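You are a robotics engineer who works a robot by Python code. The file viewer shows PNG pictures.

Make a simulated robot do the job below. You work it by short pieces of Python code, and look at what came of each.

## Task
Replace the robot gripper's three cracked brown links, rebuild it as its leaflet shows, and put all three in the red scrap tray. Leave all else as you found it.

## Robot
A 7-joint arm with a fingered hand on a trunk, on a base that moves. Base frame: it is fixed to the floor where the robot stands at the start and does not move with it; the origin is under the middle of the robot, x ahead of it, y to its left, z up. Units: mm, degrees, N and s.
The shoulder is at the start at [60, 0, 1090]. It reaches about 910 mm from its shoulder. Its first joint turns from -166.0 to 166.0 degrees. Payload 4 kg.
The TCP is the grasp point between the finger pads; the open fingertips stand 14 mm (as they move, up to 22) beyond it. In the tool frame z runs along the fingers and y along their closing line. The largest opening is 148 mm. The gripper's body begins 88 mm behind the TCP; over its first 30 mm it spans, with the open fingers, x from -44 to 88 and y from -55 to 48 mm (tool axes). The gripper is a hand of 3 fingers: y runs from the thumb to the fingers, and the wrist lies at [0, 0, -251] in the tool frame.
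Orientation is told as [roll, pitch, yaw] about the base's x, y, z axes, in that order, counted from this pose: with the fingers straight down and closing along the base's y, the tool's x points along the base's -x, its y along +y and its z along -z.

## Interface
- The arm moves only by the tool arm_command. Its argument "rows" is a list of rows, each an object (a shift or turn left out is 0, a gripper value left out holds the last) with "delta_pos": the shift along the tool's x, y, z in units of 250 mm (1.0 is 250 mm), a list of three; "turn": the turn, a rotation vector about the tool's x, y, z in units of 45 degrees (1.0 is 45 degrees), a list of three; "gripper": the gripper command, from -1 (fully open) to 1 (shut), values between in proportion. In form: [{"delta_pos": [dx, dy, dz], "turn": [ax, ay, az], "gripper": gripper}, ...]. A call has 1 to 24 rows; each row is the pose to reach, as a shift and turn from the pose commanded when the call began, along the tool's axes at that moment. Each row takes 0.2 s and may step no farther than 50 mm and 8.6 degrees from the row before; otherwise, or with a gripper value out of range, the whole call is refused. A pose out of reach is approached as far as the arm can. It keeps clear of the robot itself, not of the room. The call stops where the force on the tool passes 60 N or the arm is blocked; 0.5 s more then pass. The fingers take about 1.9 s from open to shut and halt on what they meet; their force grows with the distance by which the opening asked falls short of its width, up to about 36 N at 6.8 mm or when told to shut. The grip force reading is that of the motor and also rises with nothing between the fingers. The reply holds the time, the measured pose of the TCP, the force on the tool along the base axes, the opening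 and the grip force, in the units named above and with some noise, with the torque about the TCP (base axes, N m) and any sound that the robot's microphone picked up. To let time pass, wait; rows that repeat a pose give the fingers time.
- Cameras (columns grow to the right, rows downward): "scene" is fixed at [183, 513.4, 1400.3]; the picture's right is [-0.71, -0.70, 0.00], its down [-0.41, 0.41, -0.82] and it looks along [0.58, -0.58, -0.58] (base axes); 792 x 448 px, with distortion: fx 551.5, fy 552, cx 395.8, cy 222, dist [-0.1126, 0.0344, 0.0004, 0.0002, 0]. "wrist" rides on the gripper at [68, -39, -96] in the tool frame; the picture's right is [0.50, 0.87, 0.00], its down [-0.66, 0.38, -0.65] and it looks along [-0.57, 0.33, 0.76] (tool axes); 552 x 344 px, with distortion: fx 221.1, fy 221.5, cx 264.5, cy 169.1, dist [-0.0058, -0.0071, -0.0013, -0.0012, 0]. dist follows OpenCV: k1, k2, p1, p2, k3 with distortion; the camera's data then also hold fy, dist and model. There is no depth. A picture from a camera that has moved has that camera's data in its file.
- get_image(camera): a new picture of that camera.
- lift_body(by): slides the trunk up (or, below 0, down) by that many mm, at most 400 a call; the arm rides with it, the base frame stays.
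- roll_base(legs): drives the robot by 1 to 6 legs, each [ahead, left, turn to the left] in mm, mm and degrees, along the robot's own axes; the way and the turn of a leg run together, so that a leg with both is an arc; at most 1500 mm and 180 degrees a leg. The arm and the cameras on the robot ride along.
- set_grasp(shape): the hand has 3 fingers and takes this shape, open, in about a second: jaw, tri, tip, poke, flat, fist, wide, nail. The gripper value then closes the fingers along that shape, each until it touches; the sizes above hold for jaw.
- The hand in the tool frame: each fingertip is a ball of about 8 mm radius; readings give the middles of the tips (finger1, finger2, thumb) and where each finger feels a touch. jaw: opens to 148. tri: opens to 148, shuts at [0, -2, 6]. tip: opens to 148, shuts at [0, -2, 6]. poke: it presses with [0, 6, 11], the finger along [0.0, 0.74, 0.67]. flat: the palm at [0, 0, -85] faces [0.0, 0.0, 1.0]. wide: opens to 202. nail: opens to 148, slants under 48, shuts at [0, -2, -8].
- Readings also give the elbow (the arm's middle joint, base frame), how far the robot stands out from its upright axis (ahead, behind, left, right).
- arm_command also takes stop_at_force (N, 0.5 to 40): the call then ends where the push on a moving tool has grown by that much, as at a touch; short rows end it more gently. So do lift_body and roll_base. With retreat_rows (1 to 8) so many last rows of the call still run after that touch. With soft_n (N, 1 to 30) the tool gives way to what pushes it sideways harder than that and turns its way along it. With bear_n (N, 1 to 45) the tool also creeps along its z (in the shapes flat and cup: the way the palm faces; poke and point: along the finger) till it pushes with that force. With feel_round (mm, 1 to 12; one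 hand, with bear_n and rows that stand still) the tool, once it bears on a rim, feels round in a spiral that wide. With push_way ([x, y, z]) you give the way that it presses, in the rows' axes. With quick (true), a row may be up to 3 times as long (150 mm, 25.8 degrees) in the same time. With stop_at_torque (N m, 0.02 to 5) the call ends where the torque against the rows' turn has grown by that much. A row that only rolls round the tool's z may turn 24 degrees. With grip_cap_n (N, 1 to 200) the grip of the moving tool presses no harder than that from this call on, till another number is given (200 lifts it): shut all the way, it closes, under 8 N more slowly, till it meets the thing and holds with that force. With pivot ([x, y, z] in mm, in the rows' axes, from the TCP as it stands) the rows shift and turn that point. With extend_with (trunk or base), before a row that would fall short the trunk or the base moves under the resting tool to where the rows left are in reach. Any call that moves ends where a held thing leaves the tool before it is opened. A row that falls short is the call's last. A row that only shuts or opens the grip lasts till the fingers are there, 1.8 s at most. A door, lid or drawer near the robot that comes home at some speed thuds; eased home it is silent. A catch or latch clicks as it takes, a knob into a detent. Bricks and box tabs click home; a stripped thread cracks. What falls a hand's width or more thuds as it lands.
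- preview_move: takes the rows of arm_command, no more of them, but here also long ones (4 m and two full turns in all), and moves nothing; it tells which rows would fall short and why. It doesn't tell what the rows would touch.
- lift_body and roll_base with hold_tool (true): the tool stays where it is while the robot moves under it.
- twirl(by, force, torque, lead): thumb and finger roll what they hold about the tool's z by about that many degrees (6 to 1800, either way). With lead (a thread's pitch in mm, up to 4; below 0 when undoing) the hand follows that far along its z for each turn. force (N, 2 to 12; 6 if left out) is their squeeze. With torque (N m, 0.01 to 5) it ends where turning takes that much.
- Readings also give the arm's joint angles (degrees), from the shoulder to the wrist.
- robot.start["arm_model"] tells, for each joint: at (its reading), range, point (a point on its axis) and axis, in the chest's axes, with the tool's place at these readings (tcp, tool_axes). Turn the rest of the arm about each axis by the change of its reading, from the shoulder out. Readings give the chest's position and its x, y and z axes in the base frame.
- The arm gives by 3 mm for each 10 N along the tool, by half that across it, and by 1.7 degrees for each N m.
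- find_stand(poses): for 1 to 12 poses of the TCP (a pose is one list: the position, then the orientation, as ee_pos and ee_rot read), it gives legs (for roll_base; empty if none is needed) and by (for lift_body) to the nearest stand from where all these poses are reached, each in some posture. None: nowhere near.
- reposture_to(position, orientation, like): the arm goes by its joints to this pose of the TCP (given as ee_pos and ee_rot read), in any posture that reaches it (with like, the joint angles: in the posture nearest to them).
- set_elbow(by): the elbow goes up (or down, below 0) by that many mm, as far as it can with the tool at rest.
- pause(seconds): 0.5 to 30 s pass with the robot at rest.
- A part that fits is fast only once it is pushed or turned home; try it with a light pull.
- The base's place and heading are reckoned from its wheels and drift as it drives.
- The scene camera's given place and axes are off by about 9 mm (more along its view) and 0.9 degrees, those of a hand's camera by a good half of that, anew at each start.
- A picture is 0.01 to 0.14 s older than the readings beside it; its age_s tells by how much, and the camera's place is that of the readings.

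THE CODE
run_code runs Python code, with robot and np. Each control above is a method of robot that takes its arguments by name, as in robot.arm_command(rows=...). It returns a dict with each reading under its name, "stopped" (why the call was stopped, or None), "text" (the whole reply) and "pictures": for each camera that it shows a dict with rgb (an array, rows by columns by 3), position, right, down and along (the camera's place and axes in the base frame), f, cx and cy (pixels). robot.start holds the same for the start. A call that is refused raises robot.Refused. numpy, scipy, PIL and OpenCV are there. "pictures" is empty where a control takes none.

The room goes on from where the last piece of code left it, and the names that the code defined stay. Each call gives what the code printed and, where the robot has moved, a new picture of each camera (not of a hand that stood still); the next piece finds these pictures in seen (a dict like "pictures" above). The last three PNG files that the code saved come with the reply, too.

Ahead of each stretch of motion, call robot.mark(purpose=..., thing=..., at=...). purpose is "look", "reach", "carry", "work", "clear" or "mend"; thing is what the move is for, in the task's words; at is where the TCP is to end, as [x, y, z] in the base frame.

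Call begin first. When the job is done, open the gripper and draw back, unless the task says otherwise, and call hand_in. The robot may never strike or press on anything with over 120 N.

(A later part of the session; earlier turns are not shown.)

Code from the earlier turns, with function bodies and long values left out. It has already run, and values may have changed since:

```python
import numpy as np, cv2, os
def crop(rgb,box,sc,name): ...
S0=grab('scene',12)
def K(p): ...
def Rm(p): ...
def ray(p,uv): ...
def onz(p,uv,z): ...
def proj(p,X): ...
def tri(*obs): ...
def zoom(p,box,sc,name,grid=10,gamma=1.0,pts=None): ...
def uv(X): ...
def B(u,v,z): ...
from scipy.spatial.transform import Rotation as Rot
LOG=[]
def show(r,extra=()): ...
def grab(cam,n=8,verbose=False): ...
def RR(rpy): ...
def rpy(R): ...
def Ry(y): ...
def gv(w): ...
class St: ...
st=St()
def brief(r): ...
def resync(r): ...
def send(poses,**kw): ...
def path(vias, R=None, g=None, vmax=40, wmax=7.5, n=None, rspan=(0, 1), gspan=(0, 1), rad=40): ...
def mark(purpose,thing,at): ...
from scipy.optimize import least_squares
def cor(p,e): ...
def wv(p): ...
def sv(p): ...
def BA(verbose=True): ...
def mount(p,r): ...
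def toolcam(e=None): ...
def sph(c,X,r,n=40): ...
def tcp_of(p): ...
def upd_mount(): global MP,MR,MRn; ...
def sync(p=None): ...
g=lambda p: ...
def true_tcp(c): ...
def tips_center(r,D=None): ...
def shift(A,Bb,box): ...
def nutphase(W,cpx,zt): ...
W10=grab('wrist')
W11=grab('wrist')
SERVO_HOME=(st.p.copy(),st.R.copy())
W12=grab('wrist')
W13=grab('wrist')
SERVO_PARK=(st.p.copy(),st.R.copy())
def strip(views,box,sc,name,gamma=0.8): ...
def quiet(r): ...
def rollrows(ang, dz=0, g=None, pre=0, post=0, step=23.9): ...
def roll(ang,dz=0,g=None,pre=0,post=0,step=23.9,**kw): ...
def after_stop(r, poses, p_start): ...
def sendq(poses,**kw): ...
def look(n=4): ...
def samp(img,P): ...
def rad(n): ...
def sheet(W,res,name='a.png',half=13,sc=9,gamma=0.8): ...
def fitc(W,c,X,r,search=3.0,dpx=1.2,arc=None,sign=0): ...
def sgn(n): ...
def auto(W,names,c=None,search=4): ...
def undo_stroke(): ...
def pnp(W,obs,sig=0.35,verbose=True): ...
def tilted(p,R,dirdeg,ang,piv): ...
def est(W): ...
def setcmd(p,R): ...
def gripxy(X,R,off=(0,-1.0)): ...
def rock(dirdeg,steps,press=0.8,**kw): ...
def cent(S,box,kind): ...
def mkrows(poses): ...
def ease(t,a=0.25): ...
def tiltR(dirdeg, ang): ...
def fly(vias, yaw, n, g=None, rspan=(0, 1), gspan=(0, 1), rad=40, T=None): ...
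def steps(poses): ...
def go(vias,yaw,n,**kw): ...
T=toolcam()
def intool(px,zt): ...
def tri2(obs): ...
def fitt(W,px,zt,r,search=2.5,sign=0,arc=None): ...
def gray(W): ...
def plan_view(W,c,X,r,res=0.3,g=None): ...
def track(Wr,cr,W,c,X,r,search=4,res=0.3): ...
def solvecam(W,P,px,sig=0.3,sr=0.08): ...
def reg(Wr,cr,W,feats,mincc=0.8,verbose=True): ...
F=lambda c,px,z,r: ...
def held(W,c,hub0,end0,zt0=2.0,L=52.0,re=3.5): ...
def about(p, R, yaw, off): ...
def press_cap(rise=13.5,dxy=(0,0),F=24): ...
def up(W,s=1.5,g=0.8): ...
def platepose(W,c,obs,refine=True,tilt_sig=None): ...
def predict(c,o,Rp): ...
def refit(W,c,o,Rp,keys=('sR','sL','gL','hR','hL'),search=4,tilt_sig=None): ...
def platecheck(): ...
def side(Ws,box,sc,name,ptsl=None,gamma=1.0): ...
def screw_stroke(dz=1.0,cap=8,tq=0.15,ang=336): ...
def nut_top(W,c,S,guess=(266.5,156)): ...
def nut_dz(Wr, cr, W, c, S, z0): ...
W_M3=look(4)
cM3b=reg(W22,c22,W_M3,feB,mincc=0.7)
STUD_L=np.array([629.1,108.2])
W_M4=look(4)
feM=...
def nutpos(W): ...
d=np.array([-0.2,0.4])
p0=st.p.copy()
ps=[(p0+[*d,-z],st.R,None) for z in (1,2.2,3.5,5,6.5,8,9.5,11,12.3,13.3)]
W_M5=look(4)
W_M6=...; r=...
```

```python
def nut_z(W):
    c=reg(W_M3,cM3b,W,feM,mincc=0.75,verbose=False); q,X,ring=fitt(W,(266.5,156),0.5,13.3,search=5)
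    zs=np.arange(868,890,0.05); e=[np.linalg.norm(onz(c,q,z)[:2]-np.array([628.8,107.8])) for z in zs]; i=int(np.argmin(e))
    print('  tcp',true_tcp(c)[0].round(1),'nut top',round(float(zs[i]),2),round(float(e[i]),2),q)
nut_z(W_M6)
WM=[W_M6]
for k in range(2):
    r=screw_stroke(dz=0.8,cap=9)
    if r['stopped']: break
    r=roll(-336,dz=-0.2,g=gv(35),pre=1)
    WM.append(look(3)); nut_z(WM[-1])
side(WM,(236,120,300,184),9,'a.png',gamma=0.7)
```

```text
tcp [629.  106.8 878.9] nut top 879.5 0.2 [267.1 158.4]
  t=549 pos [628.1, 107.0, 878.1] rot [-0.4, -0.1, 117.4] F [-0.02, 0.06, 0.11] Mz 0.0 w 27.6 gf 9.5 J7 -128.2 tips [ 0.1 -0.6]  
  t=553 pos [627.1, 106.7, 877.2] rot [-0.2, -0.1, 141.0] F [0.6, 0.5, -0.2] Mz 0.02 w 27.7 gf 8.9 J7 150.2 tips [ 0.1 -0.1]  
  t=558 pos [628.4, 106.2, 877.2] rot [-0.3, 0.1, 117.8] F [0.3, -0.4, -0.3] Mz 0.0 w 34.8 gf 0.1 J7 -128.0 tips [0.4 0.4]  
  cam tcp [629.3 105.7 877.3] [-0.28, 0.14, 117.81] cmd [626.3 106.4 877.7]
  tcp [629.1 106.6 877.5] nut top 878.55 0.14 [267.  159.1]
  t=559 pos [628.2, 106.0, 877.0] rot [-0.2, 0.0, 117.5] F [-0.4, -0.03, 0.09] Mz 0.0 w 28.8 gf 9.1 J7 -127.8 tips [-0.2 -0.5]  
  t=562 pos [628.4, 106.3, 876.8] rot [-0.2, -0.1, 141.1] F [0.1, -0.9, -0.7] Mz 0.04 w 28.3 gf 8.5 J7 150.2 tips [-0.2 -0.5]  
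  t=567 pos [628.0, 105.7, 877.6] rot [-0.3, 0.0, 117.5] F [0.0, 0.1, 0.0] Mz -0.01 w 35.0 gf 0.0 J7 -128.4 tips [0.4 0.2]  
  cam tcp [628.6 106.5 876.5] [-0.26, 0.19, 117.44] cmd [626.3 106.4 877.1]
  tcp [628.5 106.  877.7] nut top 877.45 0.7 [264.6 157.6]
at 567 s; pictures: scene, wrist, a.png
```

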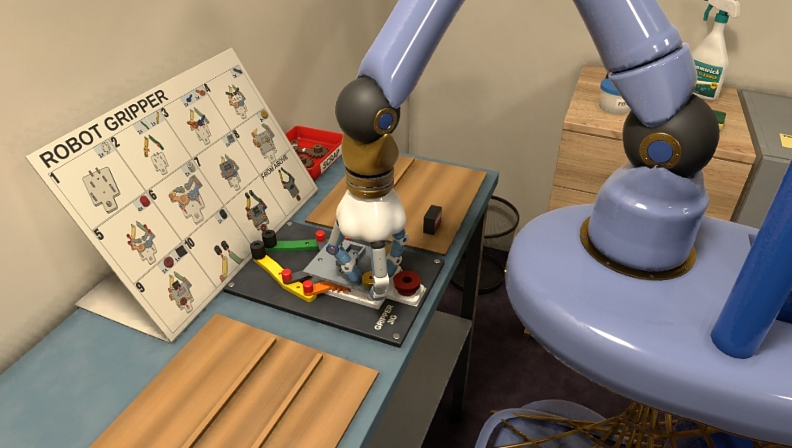

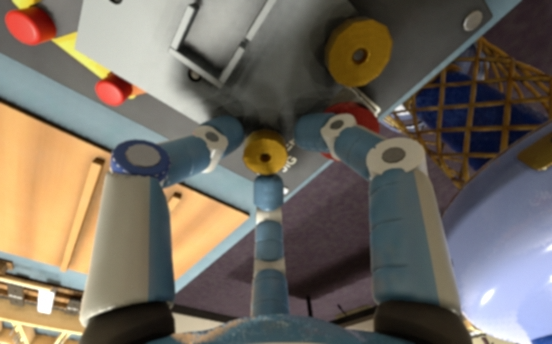

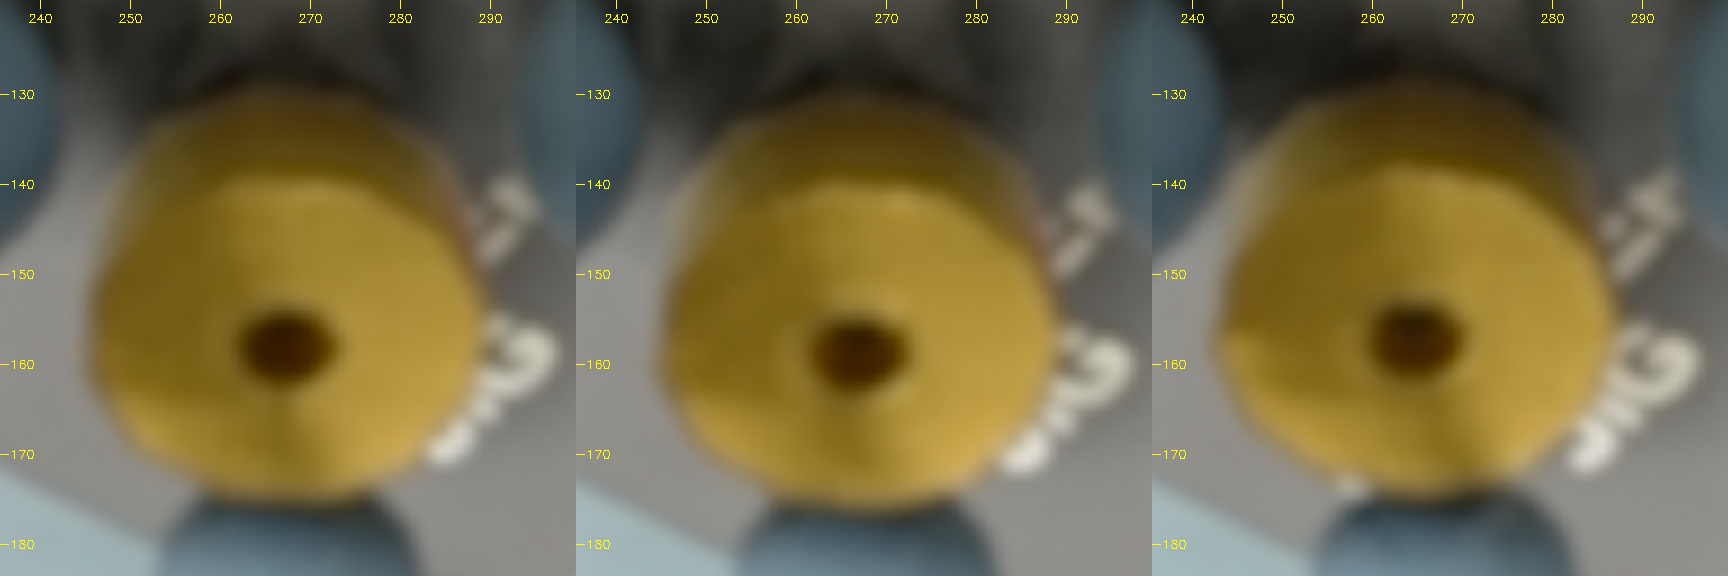

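```python
r=screw_stroke(dz=0.6,cap=10)
if not r['stopped']:
    r=roll(-336,dz=-0.3,g=gv(35),pre=1)
    WM.append(look(3)); nut_z(WM[-1])
    side(WM[-3:],(236,120,300,184),9,'a.png',gamma=0.7)
else: print(r['text'])
```

```text
t=568 pos [628.3, 105.8, 877.3] rot [-0.3, 0.1, 117.3] F [0.47, 0.37, -0.07] Mz -0.02 w 28.6 gf 10.1 J7 -128.2 tips [-0.4 -1.2]  
  t=572 pos [629.1, 104.8, 876.6] rot [-0.2, 0.0, 141.0] F [2.8, -1.3, 0.2] Mz 0.03 w 27.8 gf 10.3 J7 149.9 tips [-0.2 -0.6]  
  t=577 pos [628.1, 103.2, 875.5] rot [0.0, 0.1, 117.3] F [0.4, -0.5, 3.3] Mz -0.01 w 36.6 gf 0.1 J7 -127.7 tips [-0.6  0.4]  
  cam tcp [629.1 105.4 875.8] [-0.01, 0.17, 117.38] cmd [626.3 106.4 876.8]
  tcp [628.6 105.4 876. ] nut top 876.6 0.05 [264.9 159.1]
at 577 s; pictures: scene, wrist, a.png
```

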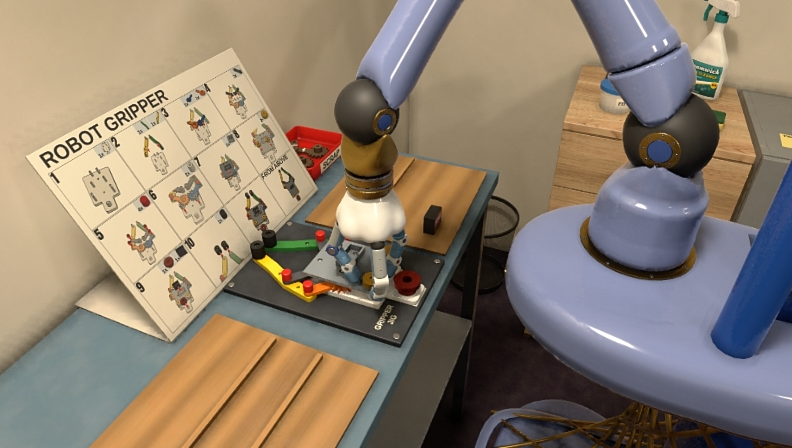

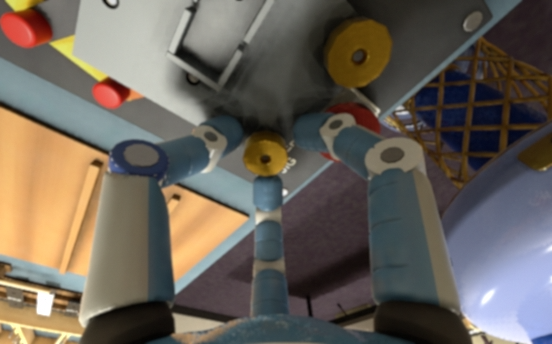

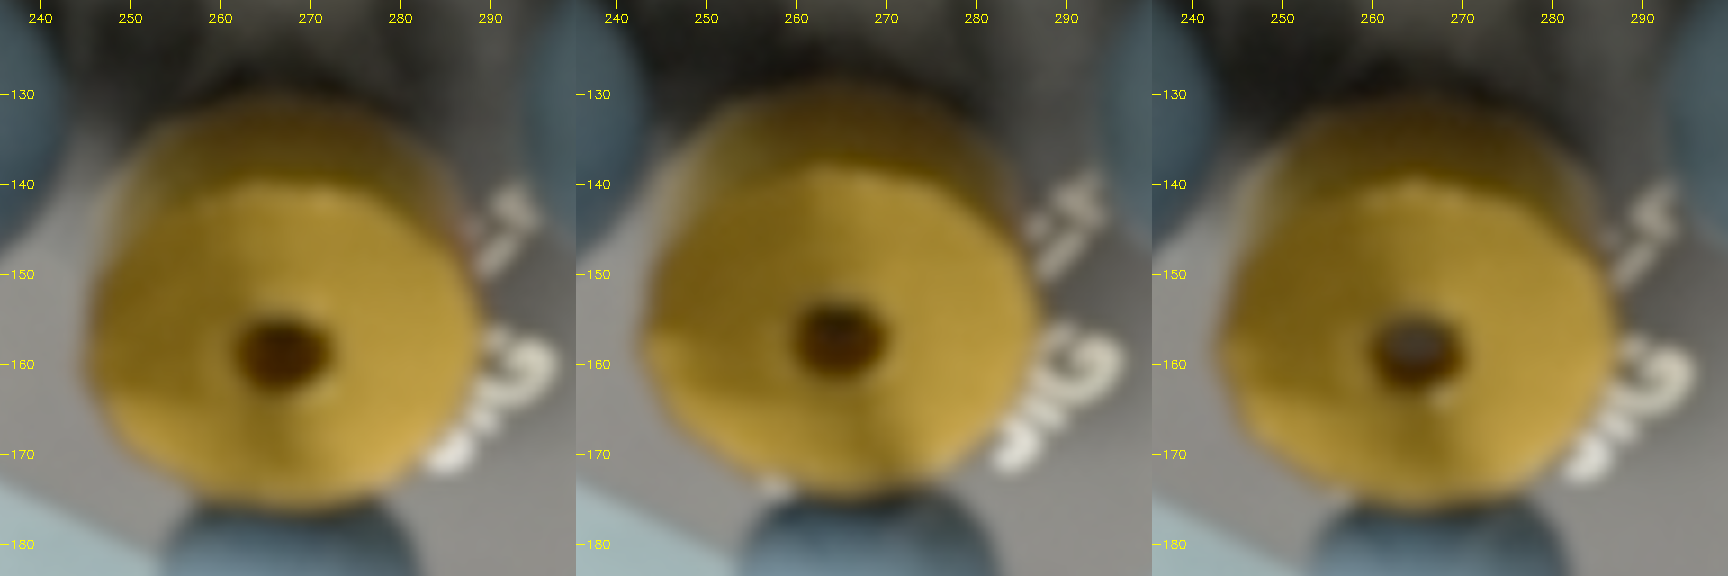

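```python
q=st.p+[0,1.0,1.2]
r=sendq([(q,st.R,gv(29)),(q,st.R,1.0)],grip_cap_n=12)
r=roll(336,dz=0.5,step=15,stop_at_torque=0.17)
print(r['text'])
W_M9=look(3)
side([WM[-1],W_M9],(226,110,310,194),8,'a.png',gamma=0.7)
```

```text
t=578 pos [629.5, 105.4, 876.9] rot [0.0, 0.0, 117.4] F [-0.8, 0.4, 0.6] Mz 0.0 w 29.8 gf 11.7 J7 -127.8 tips [-0.  -1.3]  
  t=582 pos [630.6, 108.4, 876.1] rot [-0.1, 0.1, -130.2] F [5.0, 1.8, 0.3] Mz 0.25 w 25.3 gf 11.7 J7 77.3 tips [-2.7 -0.1]  stopped in row 19: the torque grew by the amount asked; the commanded pose is now the measured one
time_s: 582.2
ee_pos: [630.6, 108.4, 876.1]
ee_rot: [-0.1, 0.1, -130.2]
wrist_force: [5.0, 1.8, 0.3]
moment: [-0.08, 0.03, 0.25]
gripper_width: 25.3
gripper_force: 11.7
shape: tip
fingertips: [[13.2, 2.8, 3.5], [-14.0, 11.4, 4.0], [0.7, -15.9, 3.5]]
touch: [[10.3, 3.9, 2.9], [-11.9, 8.3, 4.0], [-0.5, -12.1, 3.3]]
joint angles: [-38.1, 24.7, -13.8, 123.2, 10.7, 33.1, 77.3]
elbow: [470.5, -22.9, 1378.0]
joints allow a turn about the tool's z of: [140.0, -320.0]
trunk travel left (down, up): [-523.0, 67.0]
robot x, y, heading: [314.7, -184.6, 20.6]
stands out: [462.0, 351.0, 330.0, 318.0]
chest position: [315.8, -186.7, 1088.6]
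chest axes: [[0.9361, 0.3516, -0.0005], [-0.3516, 0.9361, -0.0004], [0.0003, 0.0006, 1.0]]
stopped in row 19: the torque grew by the amount asked; the commanded pose is now the measured one
  cam tcp [631. 109. 877.] [-0.08, 0.18, -130.23] cmd [629.8 108.3 876. ]
at 582 s; pictures: scene, wrist, a.png
```

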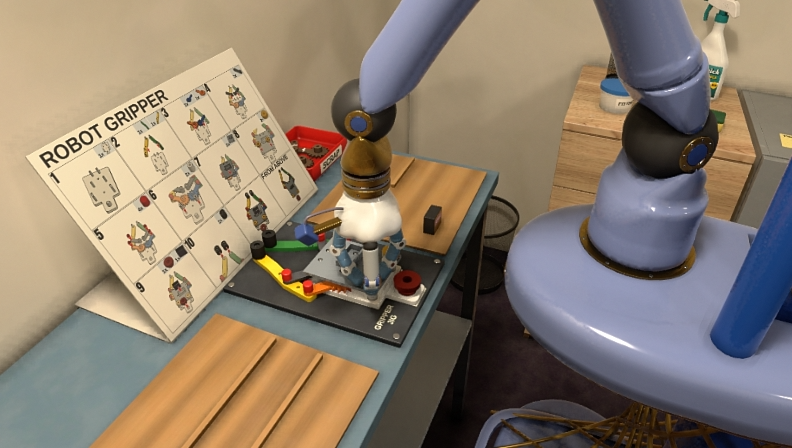

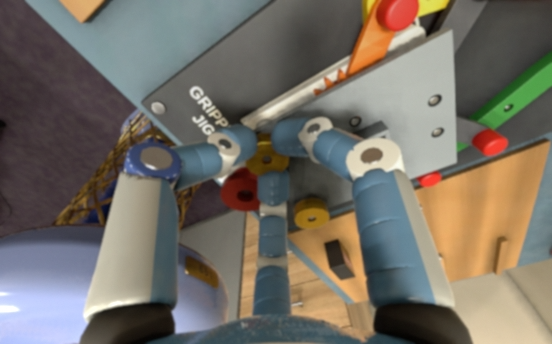

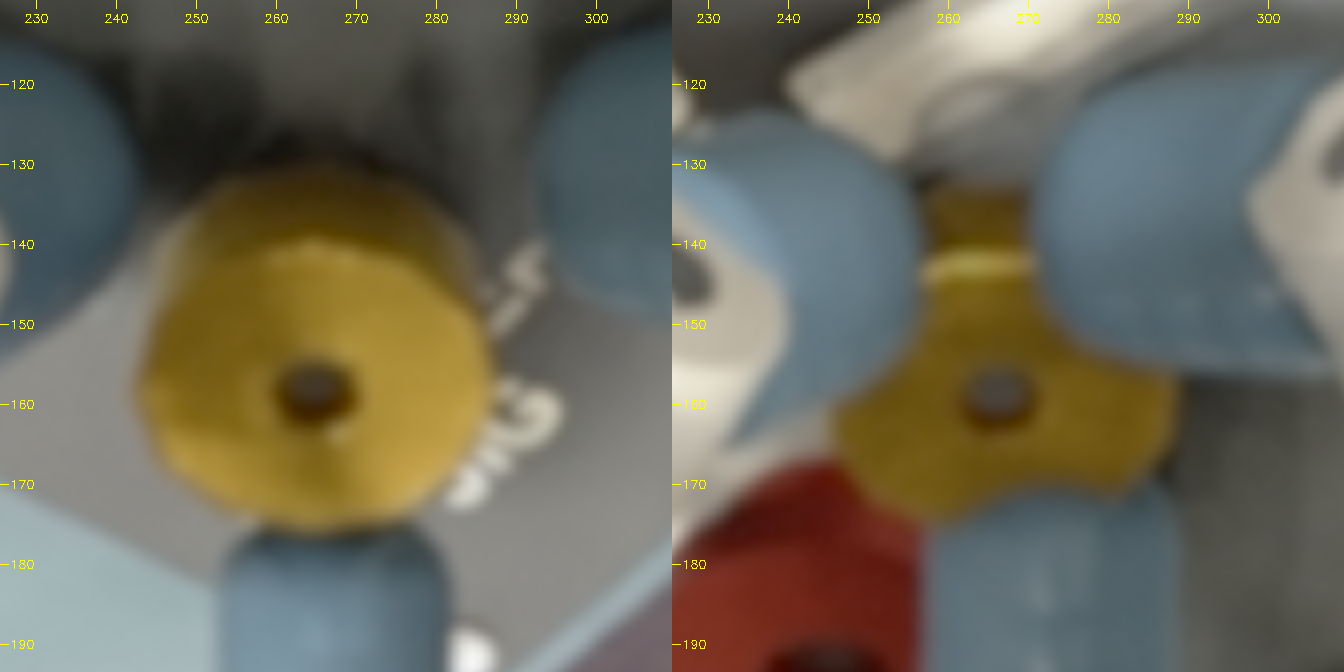

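```python
side([W10,W11],(150,50,390,250),3.8,'a.png',gamma=0.7)
side([W12,W13],(150,50,390,250),3.8,'b.png',gamma=0.7)
Sn=grab('scene',4)
side([S0,Sn],(230,170,470,350),3.8,'c.png',gamma=0.8)
print(SERVO_PARK,SERVO_HOME)
for i in (11,12,13,14,15,16): print(LOG[i]['fingertips'],LOG[i].get('touch'))
```

```text
(array([688.2, -99.9, 854.9]), array([[-0.9, -0.4,  0. ],
       [-0.4,  0.9,  0. ],
       [ 0. ,  0. , -1. ]])) (array([695.8,  83.7, 892. ]), array([[-0.9, -0.4,  0. ],
       [-0.4,  0.9,  0. ],
       [ 0. ,  0. , -1. ]]))
[[26.6, 15.2, 6.1], [-27.0, 14.9, 5.5], [0.4, -31.3, 6.2]] None
[[16.8, 8.6, 4.3], [-15.7, 8.9, 4.9], [-1.2, -21.1, 4.7]] [[10.8, 8.7, 5.2], [-9.8, 8.1, 5.1], [-0.1, -15.1, 5.9]]
[[16.5, 10.3, 6.0], [-14.9, 8.6, 5.1], [0.3, -20.5, 5.0]] [[10.6, 9.7, 6.0], [-9.2, 8.6, 5.8], [-0.6, -14.2, 4.8]]
[[16.6, 10.2, 4.9], [-14.8, 8.8, 6.1], [0.0, -19.8, 5.0]] [[10.1, 9.9, 6.4], [-9.7, 10.3, 6.7], [-0.4, -12.6, 4.9]]
[[16.6, 10.2, 4.9], [-15.1, 10.5, 4.4], [0.0, -19.8, 5.0]] [[9.3, 10.2, 4.9], [-9.7, 10.2, 5.0], [-0.4, -12.8, 4.5]]
[[23.7, 13.6, 6.3], [-23.9, 14.2, 4.2], [0.5, -26.7, 5.1]] None
at 582 s; pictures: a.png, b.png, c.png
```

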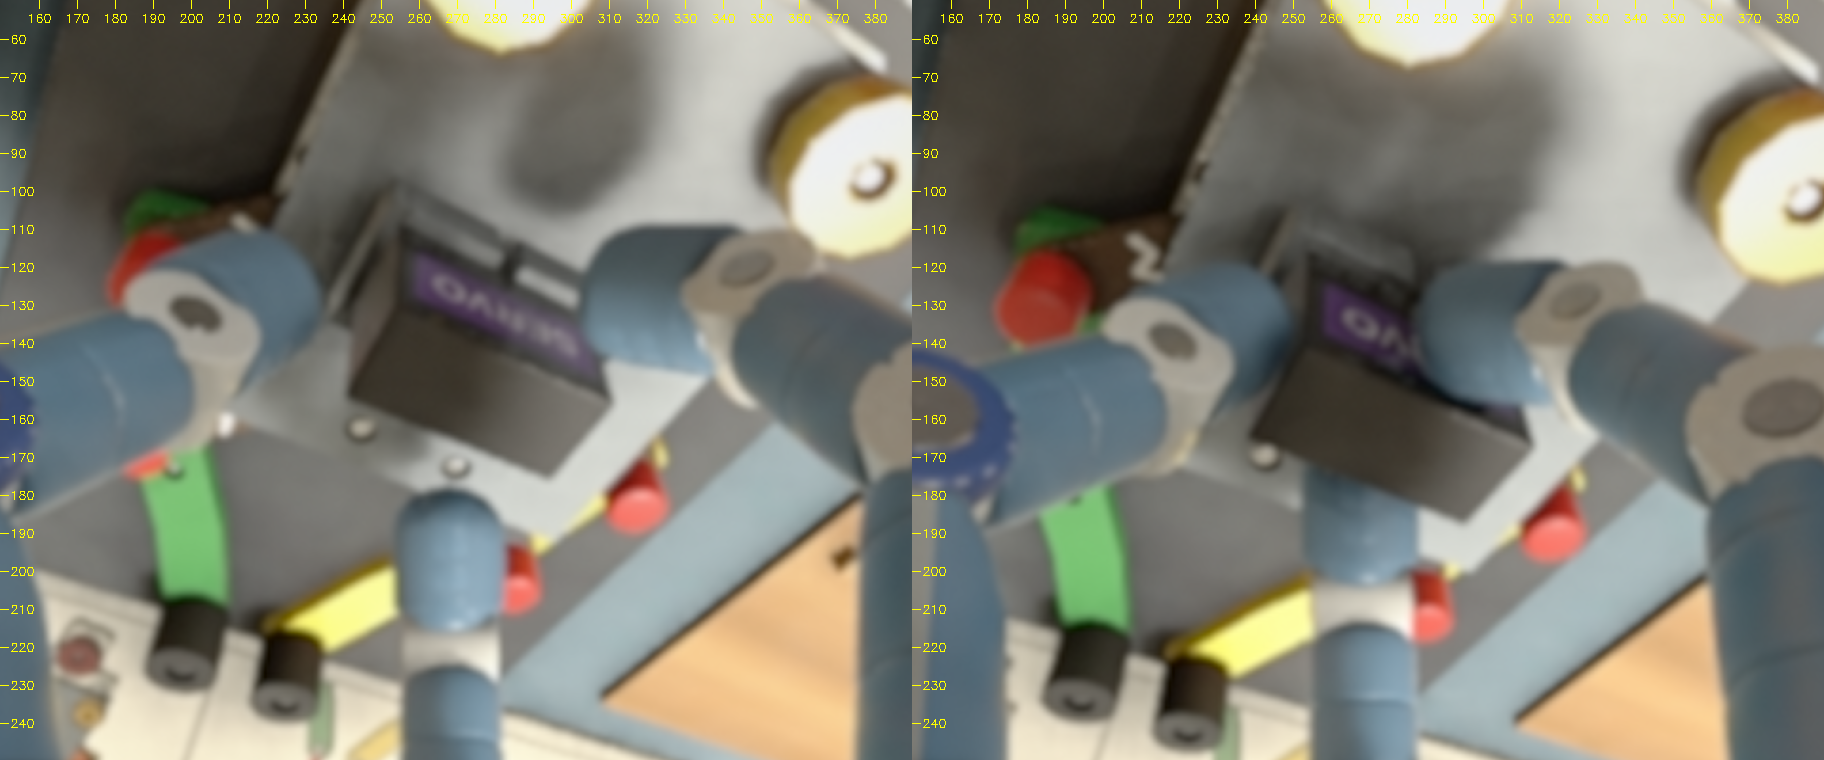

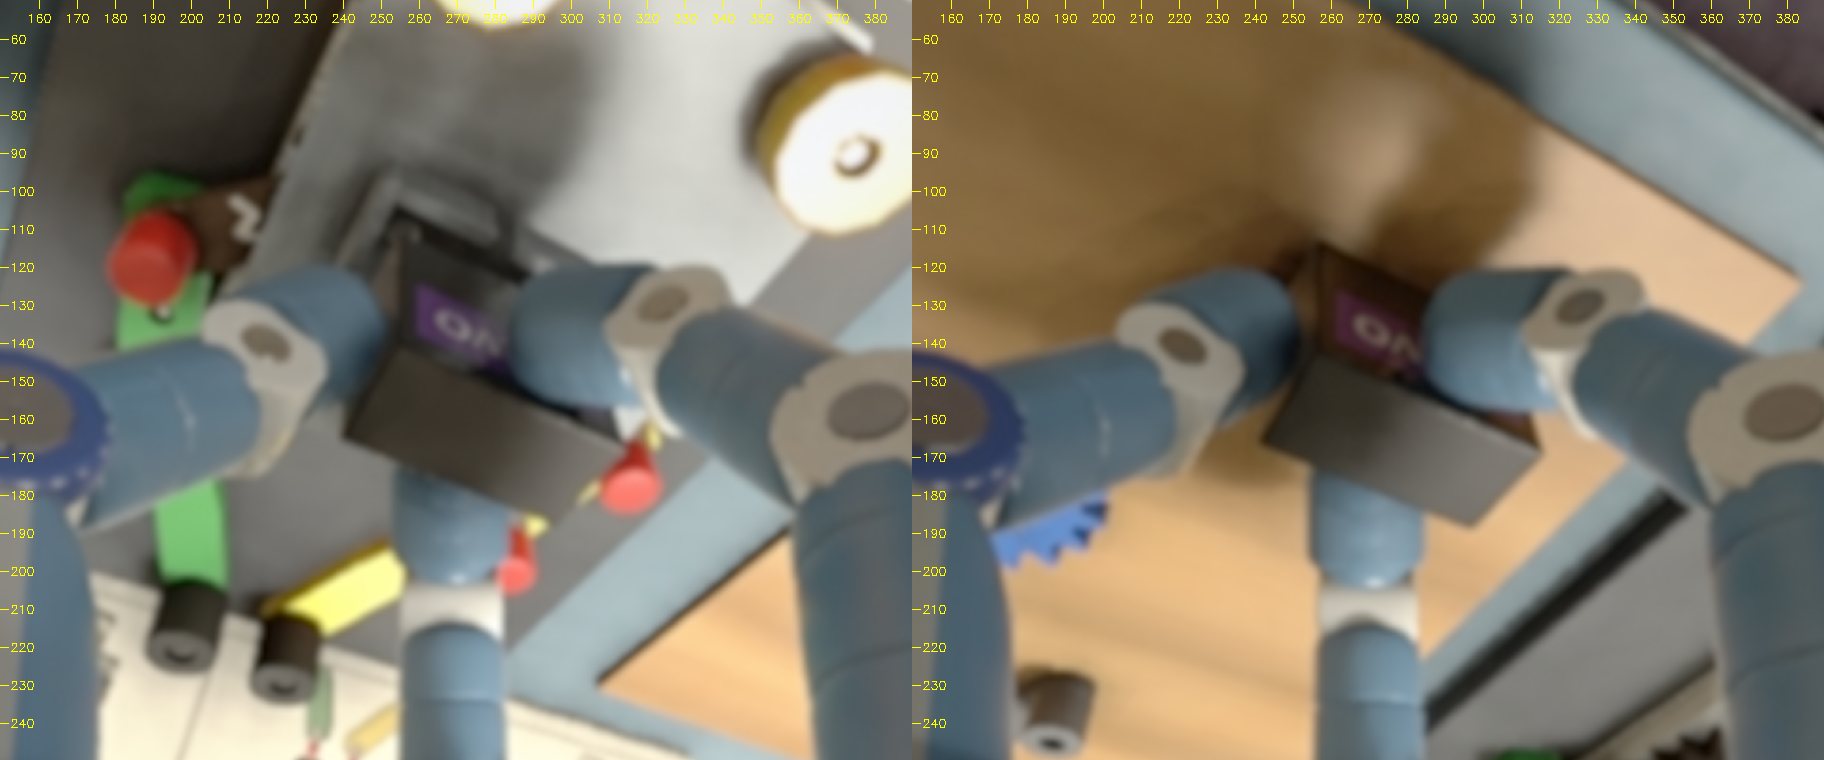

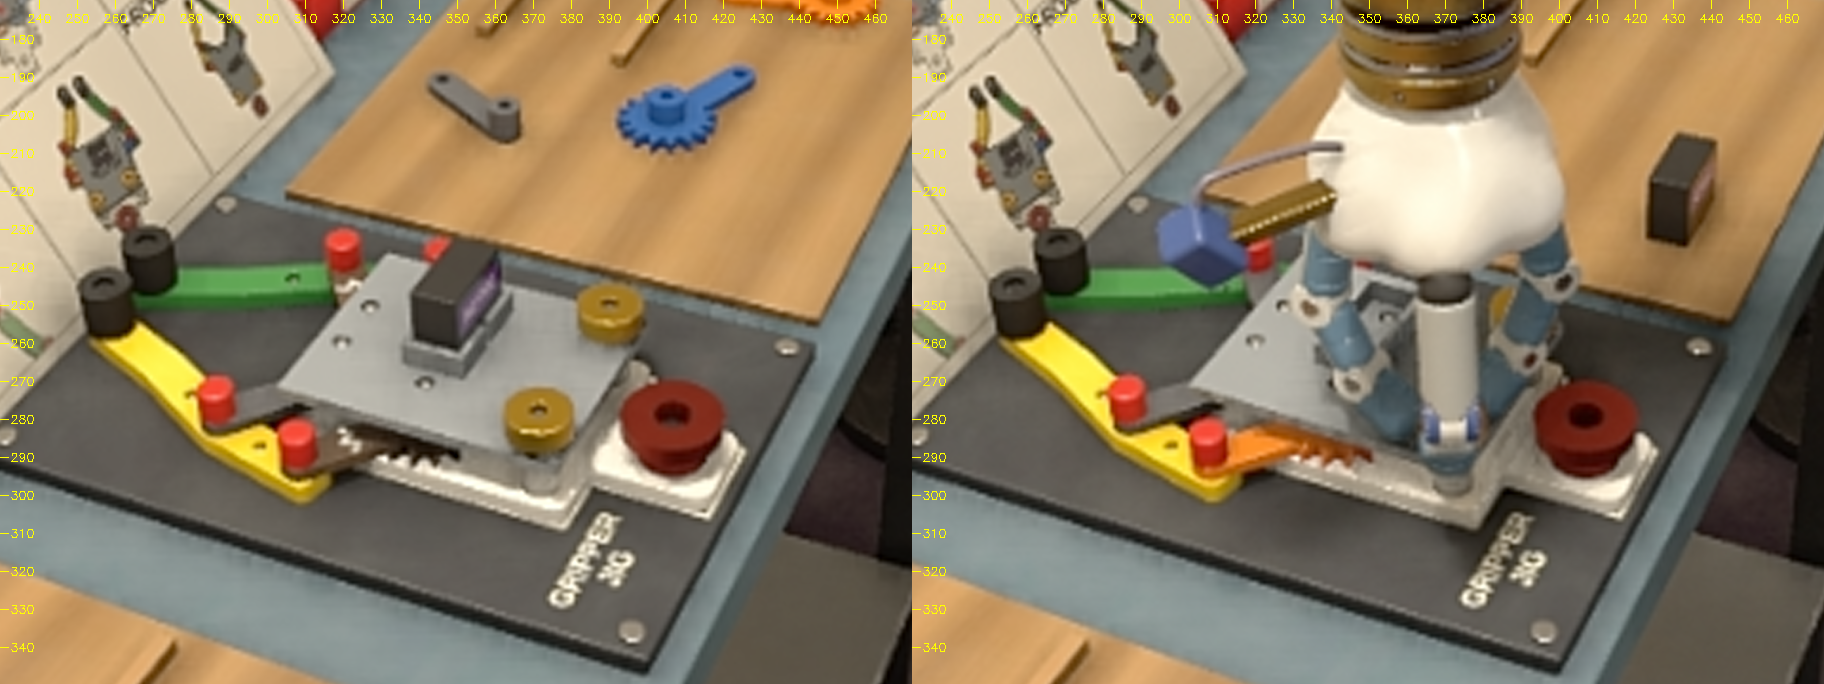

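```python
mark('clear','second brass nut',[630,108,905])
p0=st.p.copy()
r=sendq([(p0,st.R,gv(36)),(p0+[0,0,1],st.R,gv(37))])
mark('reach','servo',[688.2,-99.9,855])
r=go([p0+[0,0,42],[687.5,-100.3,908],[687.5,-100.3,881]],21.3,15,g=gv(46),gspan=(0.2,0.7),rad=28,rspan=(0.12,0.9))
W_S0=look(4)
side([W13,W_S0],(180,70,360,220),5,'a.png',gamma=0.6)
Sn=grab('scene',4)
side([S0,Sn],(230,170,470,350),3.8,'c.png',gamma=0.8)
```

```text
t=585 pos [628.9, 108.2, 877.0] rot [0.0, 0.0, -129.9] F [0.4, -0.1, 0.1] Mz 0.03 w 35.5 gf 0.0 J7 77.2 tips [-0.9 -0.3]  
  steps 23.9 17.3
  t=589 pos [684.4, -100.4, 880.8] rot [0.2, -0.1, 21.4] F [-0.6, -0.1, -0.5] Mz 0.0 w 43.6 gf 0.1 J7 -97.0 tips [ 0.4 -0.6]  
  cam tcp [685.6 -99.6 881. ] [0.18, -0.15, 21.13] cmd [ 687.5 -100.3  881. ]
at 589 s; pictures: scene, wrist, a.png, c.png
```

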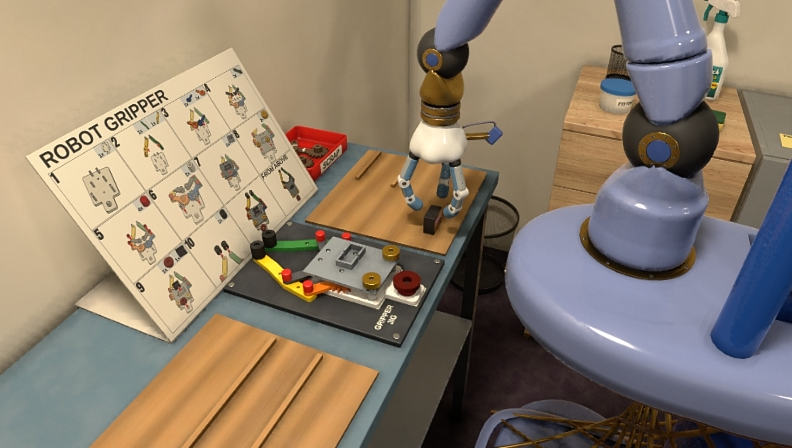

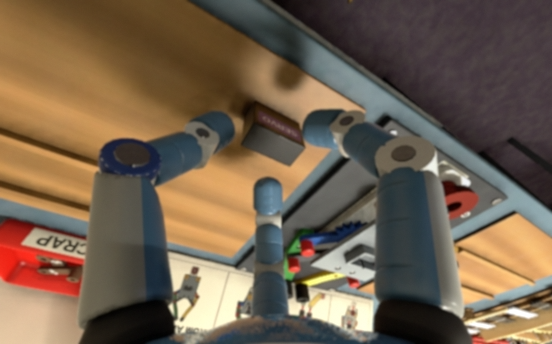

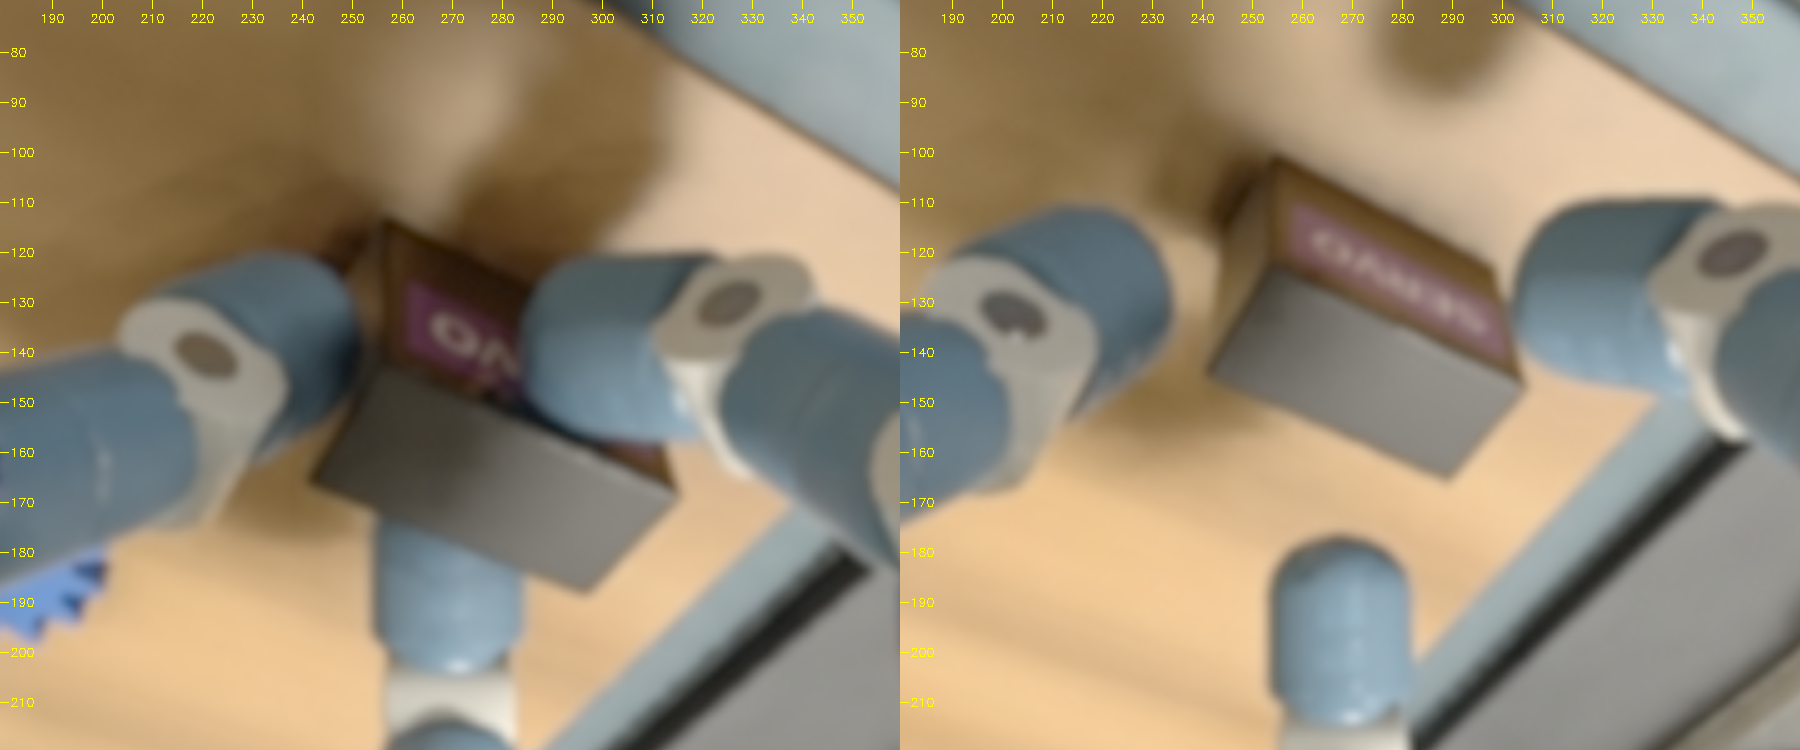

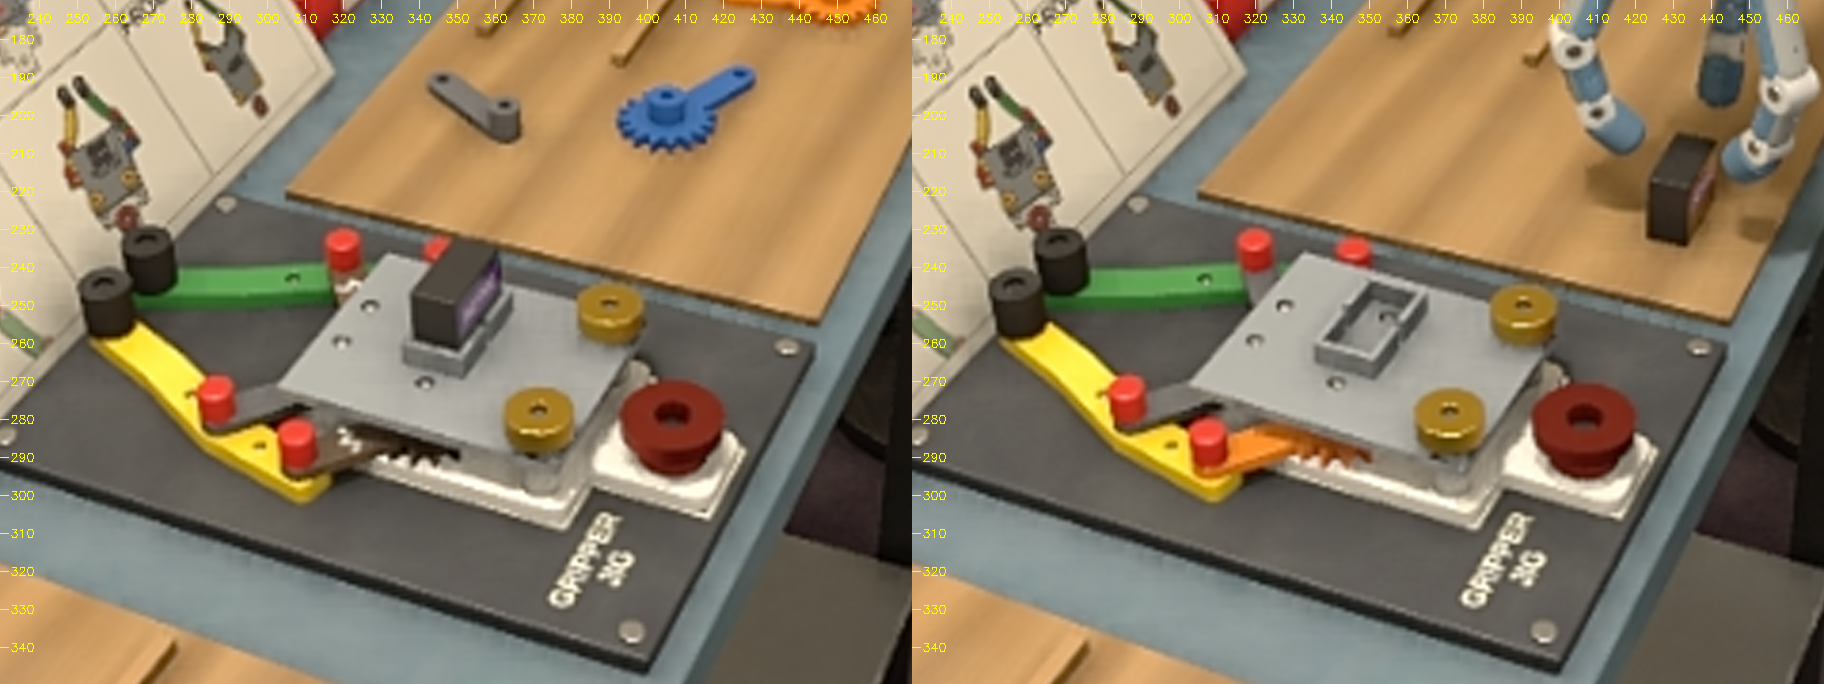

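```python
def box_pose(W,c,init,dims=(40,20,34),edges=None,free_z=True,free_tilt=False,zfix=None,iters=3,sr=2.0,verbose=True,show=None):
    # refine a box pose (top centre xyz, yaw, tilt) in camera c's frame from image edges; edges: list of (cornerA,cornerB,t0,t1)
    img=cv2.GaussianBlur(np.sqrt(np.asarray(W['rgb']).astype(np.float32)),(0,0),0.5)
    L,Wd,H=dims
    Cn=np.array([[sx*Wd/2,sy*L/2,sz*H] for sz in (0,1) for sx,sy in ((1,-1),(1,1),(-1,1),(-1,-1))],float)
    def pts(e):
        R=Rot.from_rotvec(np.radians([e[4],e[5],0])).as_matrix()@Rot.from_euler('z',e[3],degrees=True).as_matrix()
        return e[:3]+Cn@R.T
    e=np.array(init,float)
    for it in range(iters):
        P=pts(e); obs=[]
        for a,b,t0,t1 in edges:
            for t in np.linspace(t0,t1,9):
                X=P[a]+(P[b]-P[a])*t; q=proj(c,X)[0]; d=proj(c,X+(P[b]-P[a])*0.01)[0]-q; d/=np.linalg.norm(d); n=np.array([-d[1],d[0]])
                ss=np.arange(-sr,sr+.01,0.1); g=np.zeros(len(ss))
                for k in (-1,0,1):
                    Q=q+k*d+ss[:,None]*n; g+=np.linalg.norm(samp(img,Q+0.8*n)-samp(img,Q-0.8*n),axis=1)
                i=int(g.argmax())
                if 0<i<len(ss)-1: obs.append((a,b,t,q+ss[i]*n,n))
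        def res(x):
            P=pts(x); r=[(proj(c,P[a]+(P[b]-P[a])*t)[0]-q)@n/0.3 for a,b,t,q,n in obs]
            r+=[(x[4]-init[4])/(3 if free_tilt else 0.02),(x[5]-init[5])/(3 if free_tilt else 0.02),(x[2]-init[2])/(5 if free_z else 0.02)]
            return np.array(r)
        s=least_squares(res,e,loss='soft_l1'); e=s.x
    if verbose: print('  box',e.round(2).tolist(),'n',len(obs),'rms',round(float(np.sqrt(np.mean(res(e)[:-3]**2))*0.3),2))
    P=pts(e)
    return e,P,[o[3] for o in obs]
for W_,px,zt in ((W_S0,[(254.3,122.5),(304.5,146.7),(289.3,166),(240.8,144.5)],19.5),(W13,[(256.5,143),(315.3,168.5),(297,188.7),(241.3,165.7)],-6.5)):
    X=np.array([intool(p,zt) for p in px]); print(X.round(1).tolist(),np.linalg.norm(X-np.roll(X,-1,0),axis=1).round(1),X.mean(0))
top=[(0,1,.1,.9),(1,2,.15,.85),(2,3,.1,.9),(3,0,.15,.85)]
e0,P0,ob=box_pose(W_S0,T,[-3,6,19.5,0,0,0],edges=top+[(1,5,.1,.9),(4,5,.1,.9)],sr=3)
zoom(W_S0['rgb'],(225,90,325,180),9,'a.png',gamma=0.6,pts=list(proj(T,P0)))
```

```text
[[5.4, -13.0, 19.5], [6.2, 24.8, 19.5], [-13.0, 25.5, 19.5], [-13.5, -13.0, 19.5]] [37.8 19.2 38.5 18.9] [-3.7  6.1 19.5]
[[8.8, -12.6, -6.5], [10.1, 25.0, -6.5], [-8.7, 25.6, -6.5], [-9.0, -12.7, -6.5]] [37.7 18.8 38.3 17.8] [ 0.3  6.3 -6.5]
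  box [-6.07, 7.09, 22.73, -1.13, -0.0, -0.01] n 52 rms 0.39
at 589 s; pictures: a.png
```

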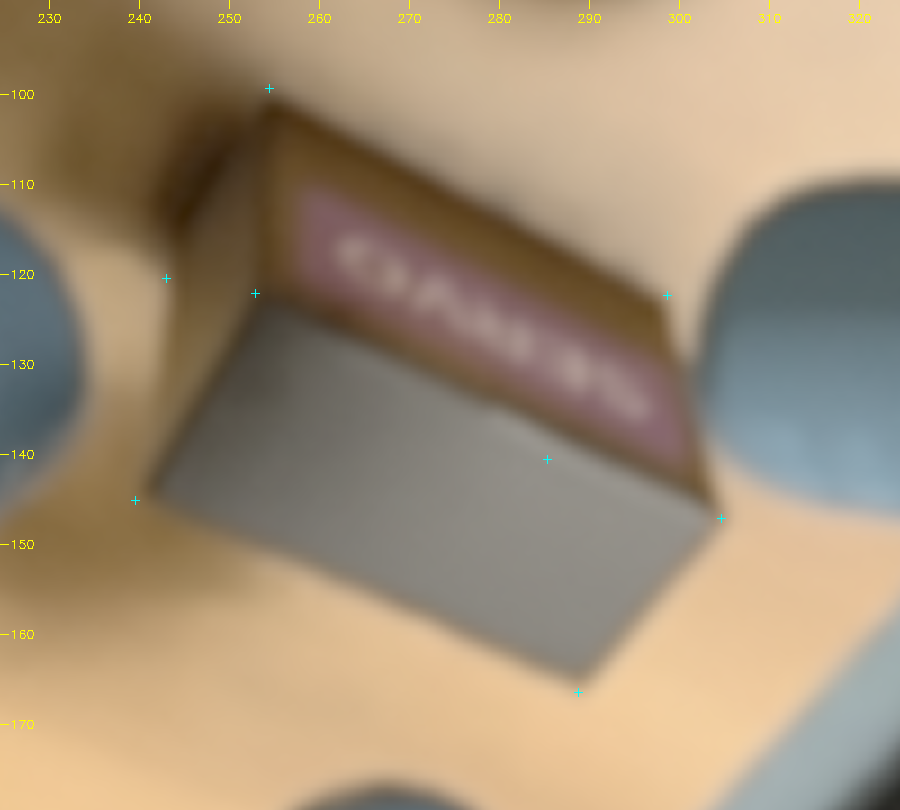

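```python
p0=st.p.copy(); d=(st.R@np.array([-3.9,-0.2,0])); d[2]=0
ps=[(p0+d*0.7+[0,0,-3],st.R,gv(45)),(p0+d+[0,0,-8],st.R,gv(44)),(p0+d+[0,0,-13],st.R,gv(42)),(p0+d+[0,0,-18],st.R,gv(40)),(p0+d+[0,0,-23],st.R,gv(38)),(p0+d+[0,0,-26],st.R,gv(36))]
r=sendq(ps,stop_at_force=3)
W_S1=look(3)
e1,P1,ob=box_pose(W_S1,T,[-1,7,-3.5,-1.1,0,0],edges=top,sr=4,free_z=False)
side([W13,W_S1],(215,100,335,200),7.5,'a.png',gamma=0.6,ptsl=[None,list(proj(T,P1))])
```

```text
t=590 pos [689.7, -100.2, 855.6] rot [0.1, 0.0, 21.3] F [0.1, -0.4, -0.1] Mz 0.0 w 35.4 gf 0.2 J7 -96.2 tips [-0.4 -0.3]  
  cam tcp [ 688.7 -101.1  855.6] [0.1, -0.06, 21.12] cmd [691.2 -99.1 855. ]
  box [-1.45, 7.57, -3.5, 0.26, -0.0, 0.0] n 35 rms 1.09
at 591 s; pictures: scene, wrist, a.png
```

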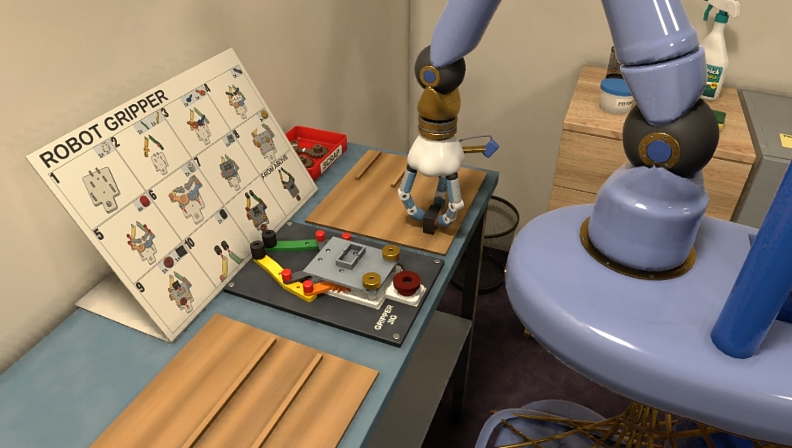

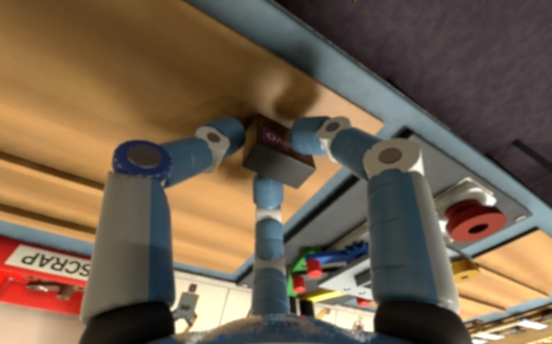

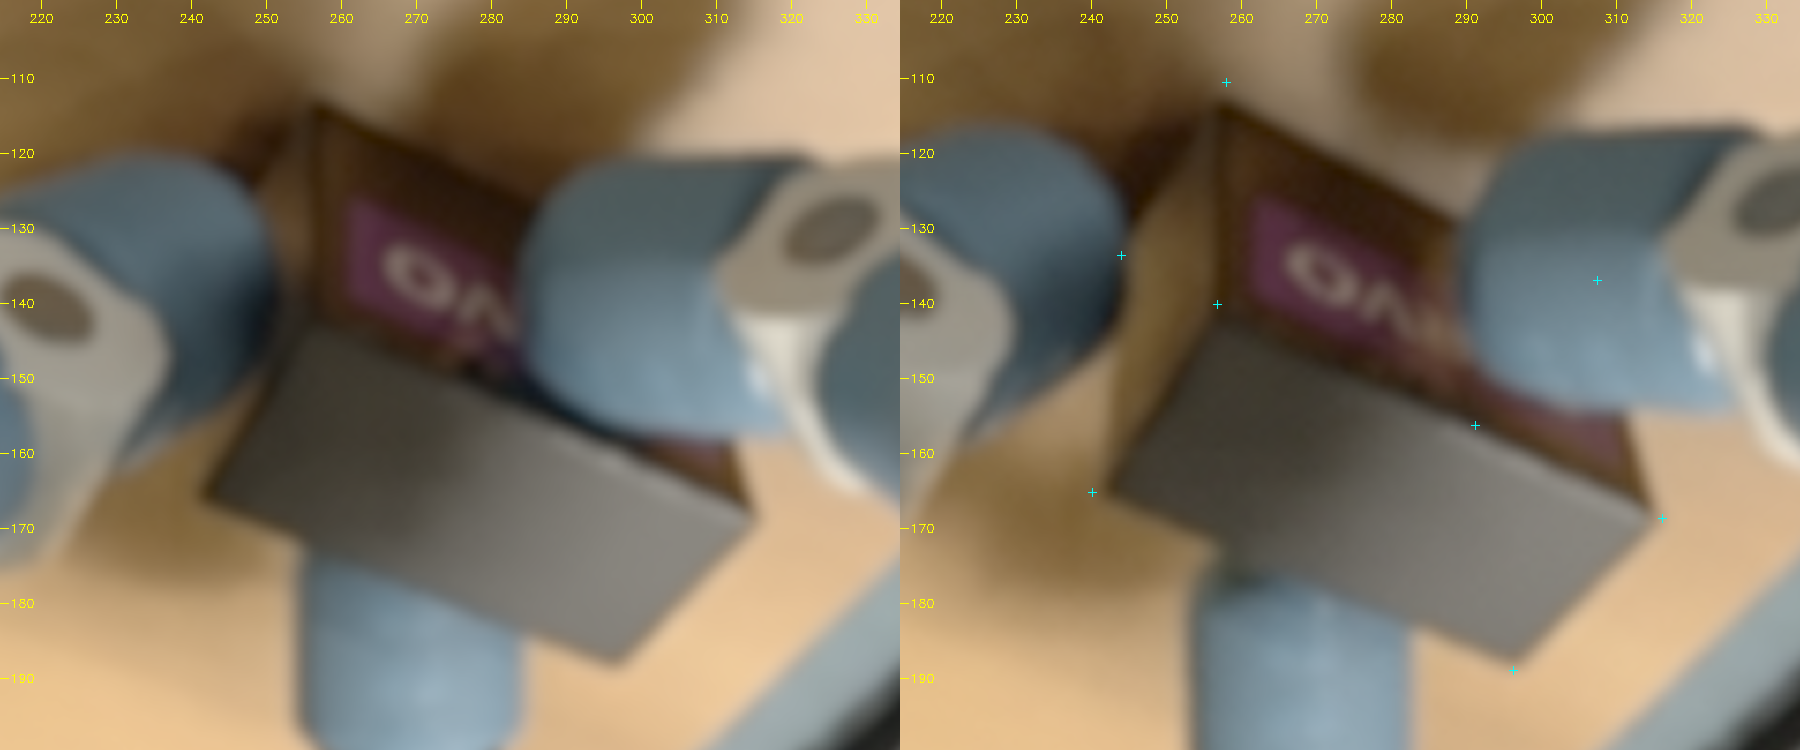

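```python
r=sendq([(st.p,st.R,gv(28)),(st.p,st.R,1.0)],grip_cap_n=7.5)
print(r.get('touch'))
W_S2=look(3)
print(shift(W13,W_S2,(238,138,318,192)))
if len(r.get('touch') or [])==3:
    mark('carry','servo to its pocket',[696.3,83.6,891])
    p0=st.p.copy()
    r=go([p0+[0,0,66],[697.0,84.5,922],[697.0,84.5,906]],21.3,12,rad=30)
    W_S3=look(4)
    side([W11,W12,W_S3],(215,80,345,200),4.8,'a.png',gamma=0.6)
    side([W12,W_S3],(100,0,460,260),2.6,'b.png',gamma=0.7)
```

```text
t=592 pos [689.8, -100.1, 855.6] rot [0.1, -0.1, 21.3] F [-0.03, 0.16, -0.06] Mz 0.02 w 27.8 gf 7.4 J7 -96.2 tips [-0.4 -0.3]  
[[9.9, 9.2, 3.5], [-10.4, 8.6, 3.4], [0.2, -13.3, 3.6]]
  cam tcp [ 688.8 -101.1  855.6] [0.1, -0.08, 21.11] cmd [691.2 -99.1 855. ]
[-0.66, -0.13, 0.99]
  steps 27.7 0.0
  t=594 pos [694.9, 82.9, 908.0] rot [0.1, 0.0, 21.3] F [-1.0, 0.1, 0.3] Mz 0.0 w 27.8 gf 7.6 J7 -67.7 tips [-0.2 -0.1]  
  cam tcp [694.8  83.1 907.2] [0.13, -0.08, 21.12] cmd [697.   84.5 906. ]
at 594 s; pictures: scene, wrist, a.png, b.png
```

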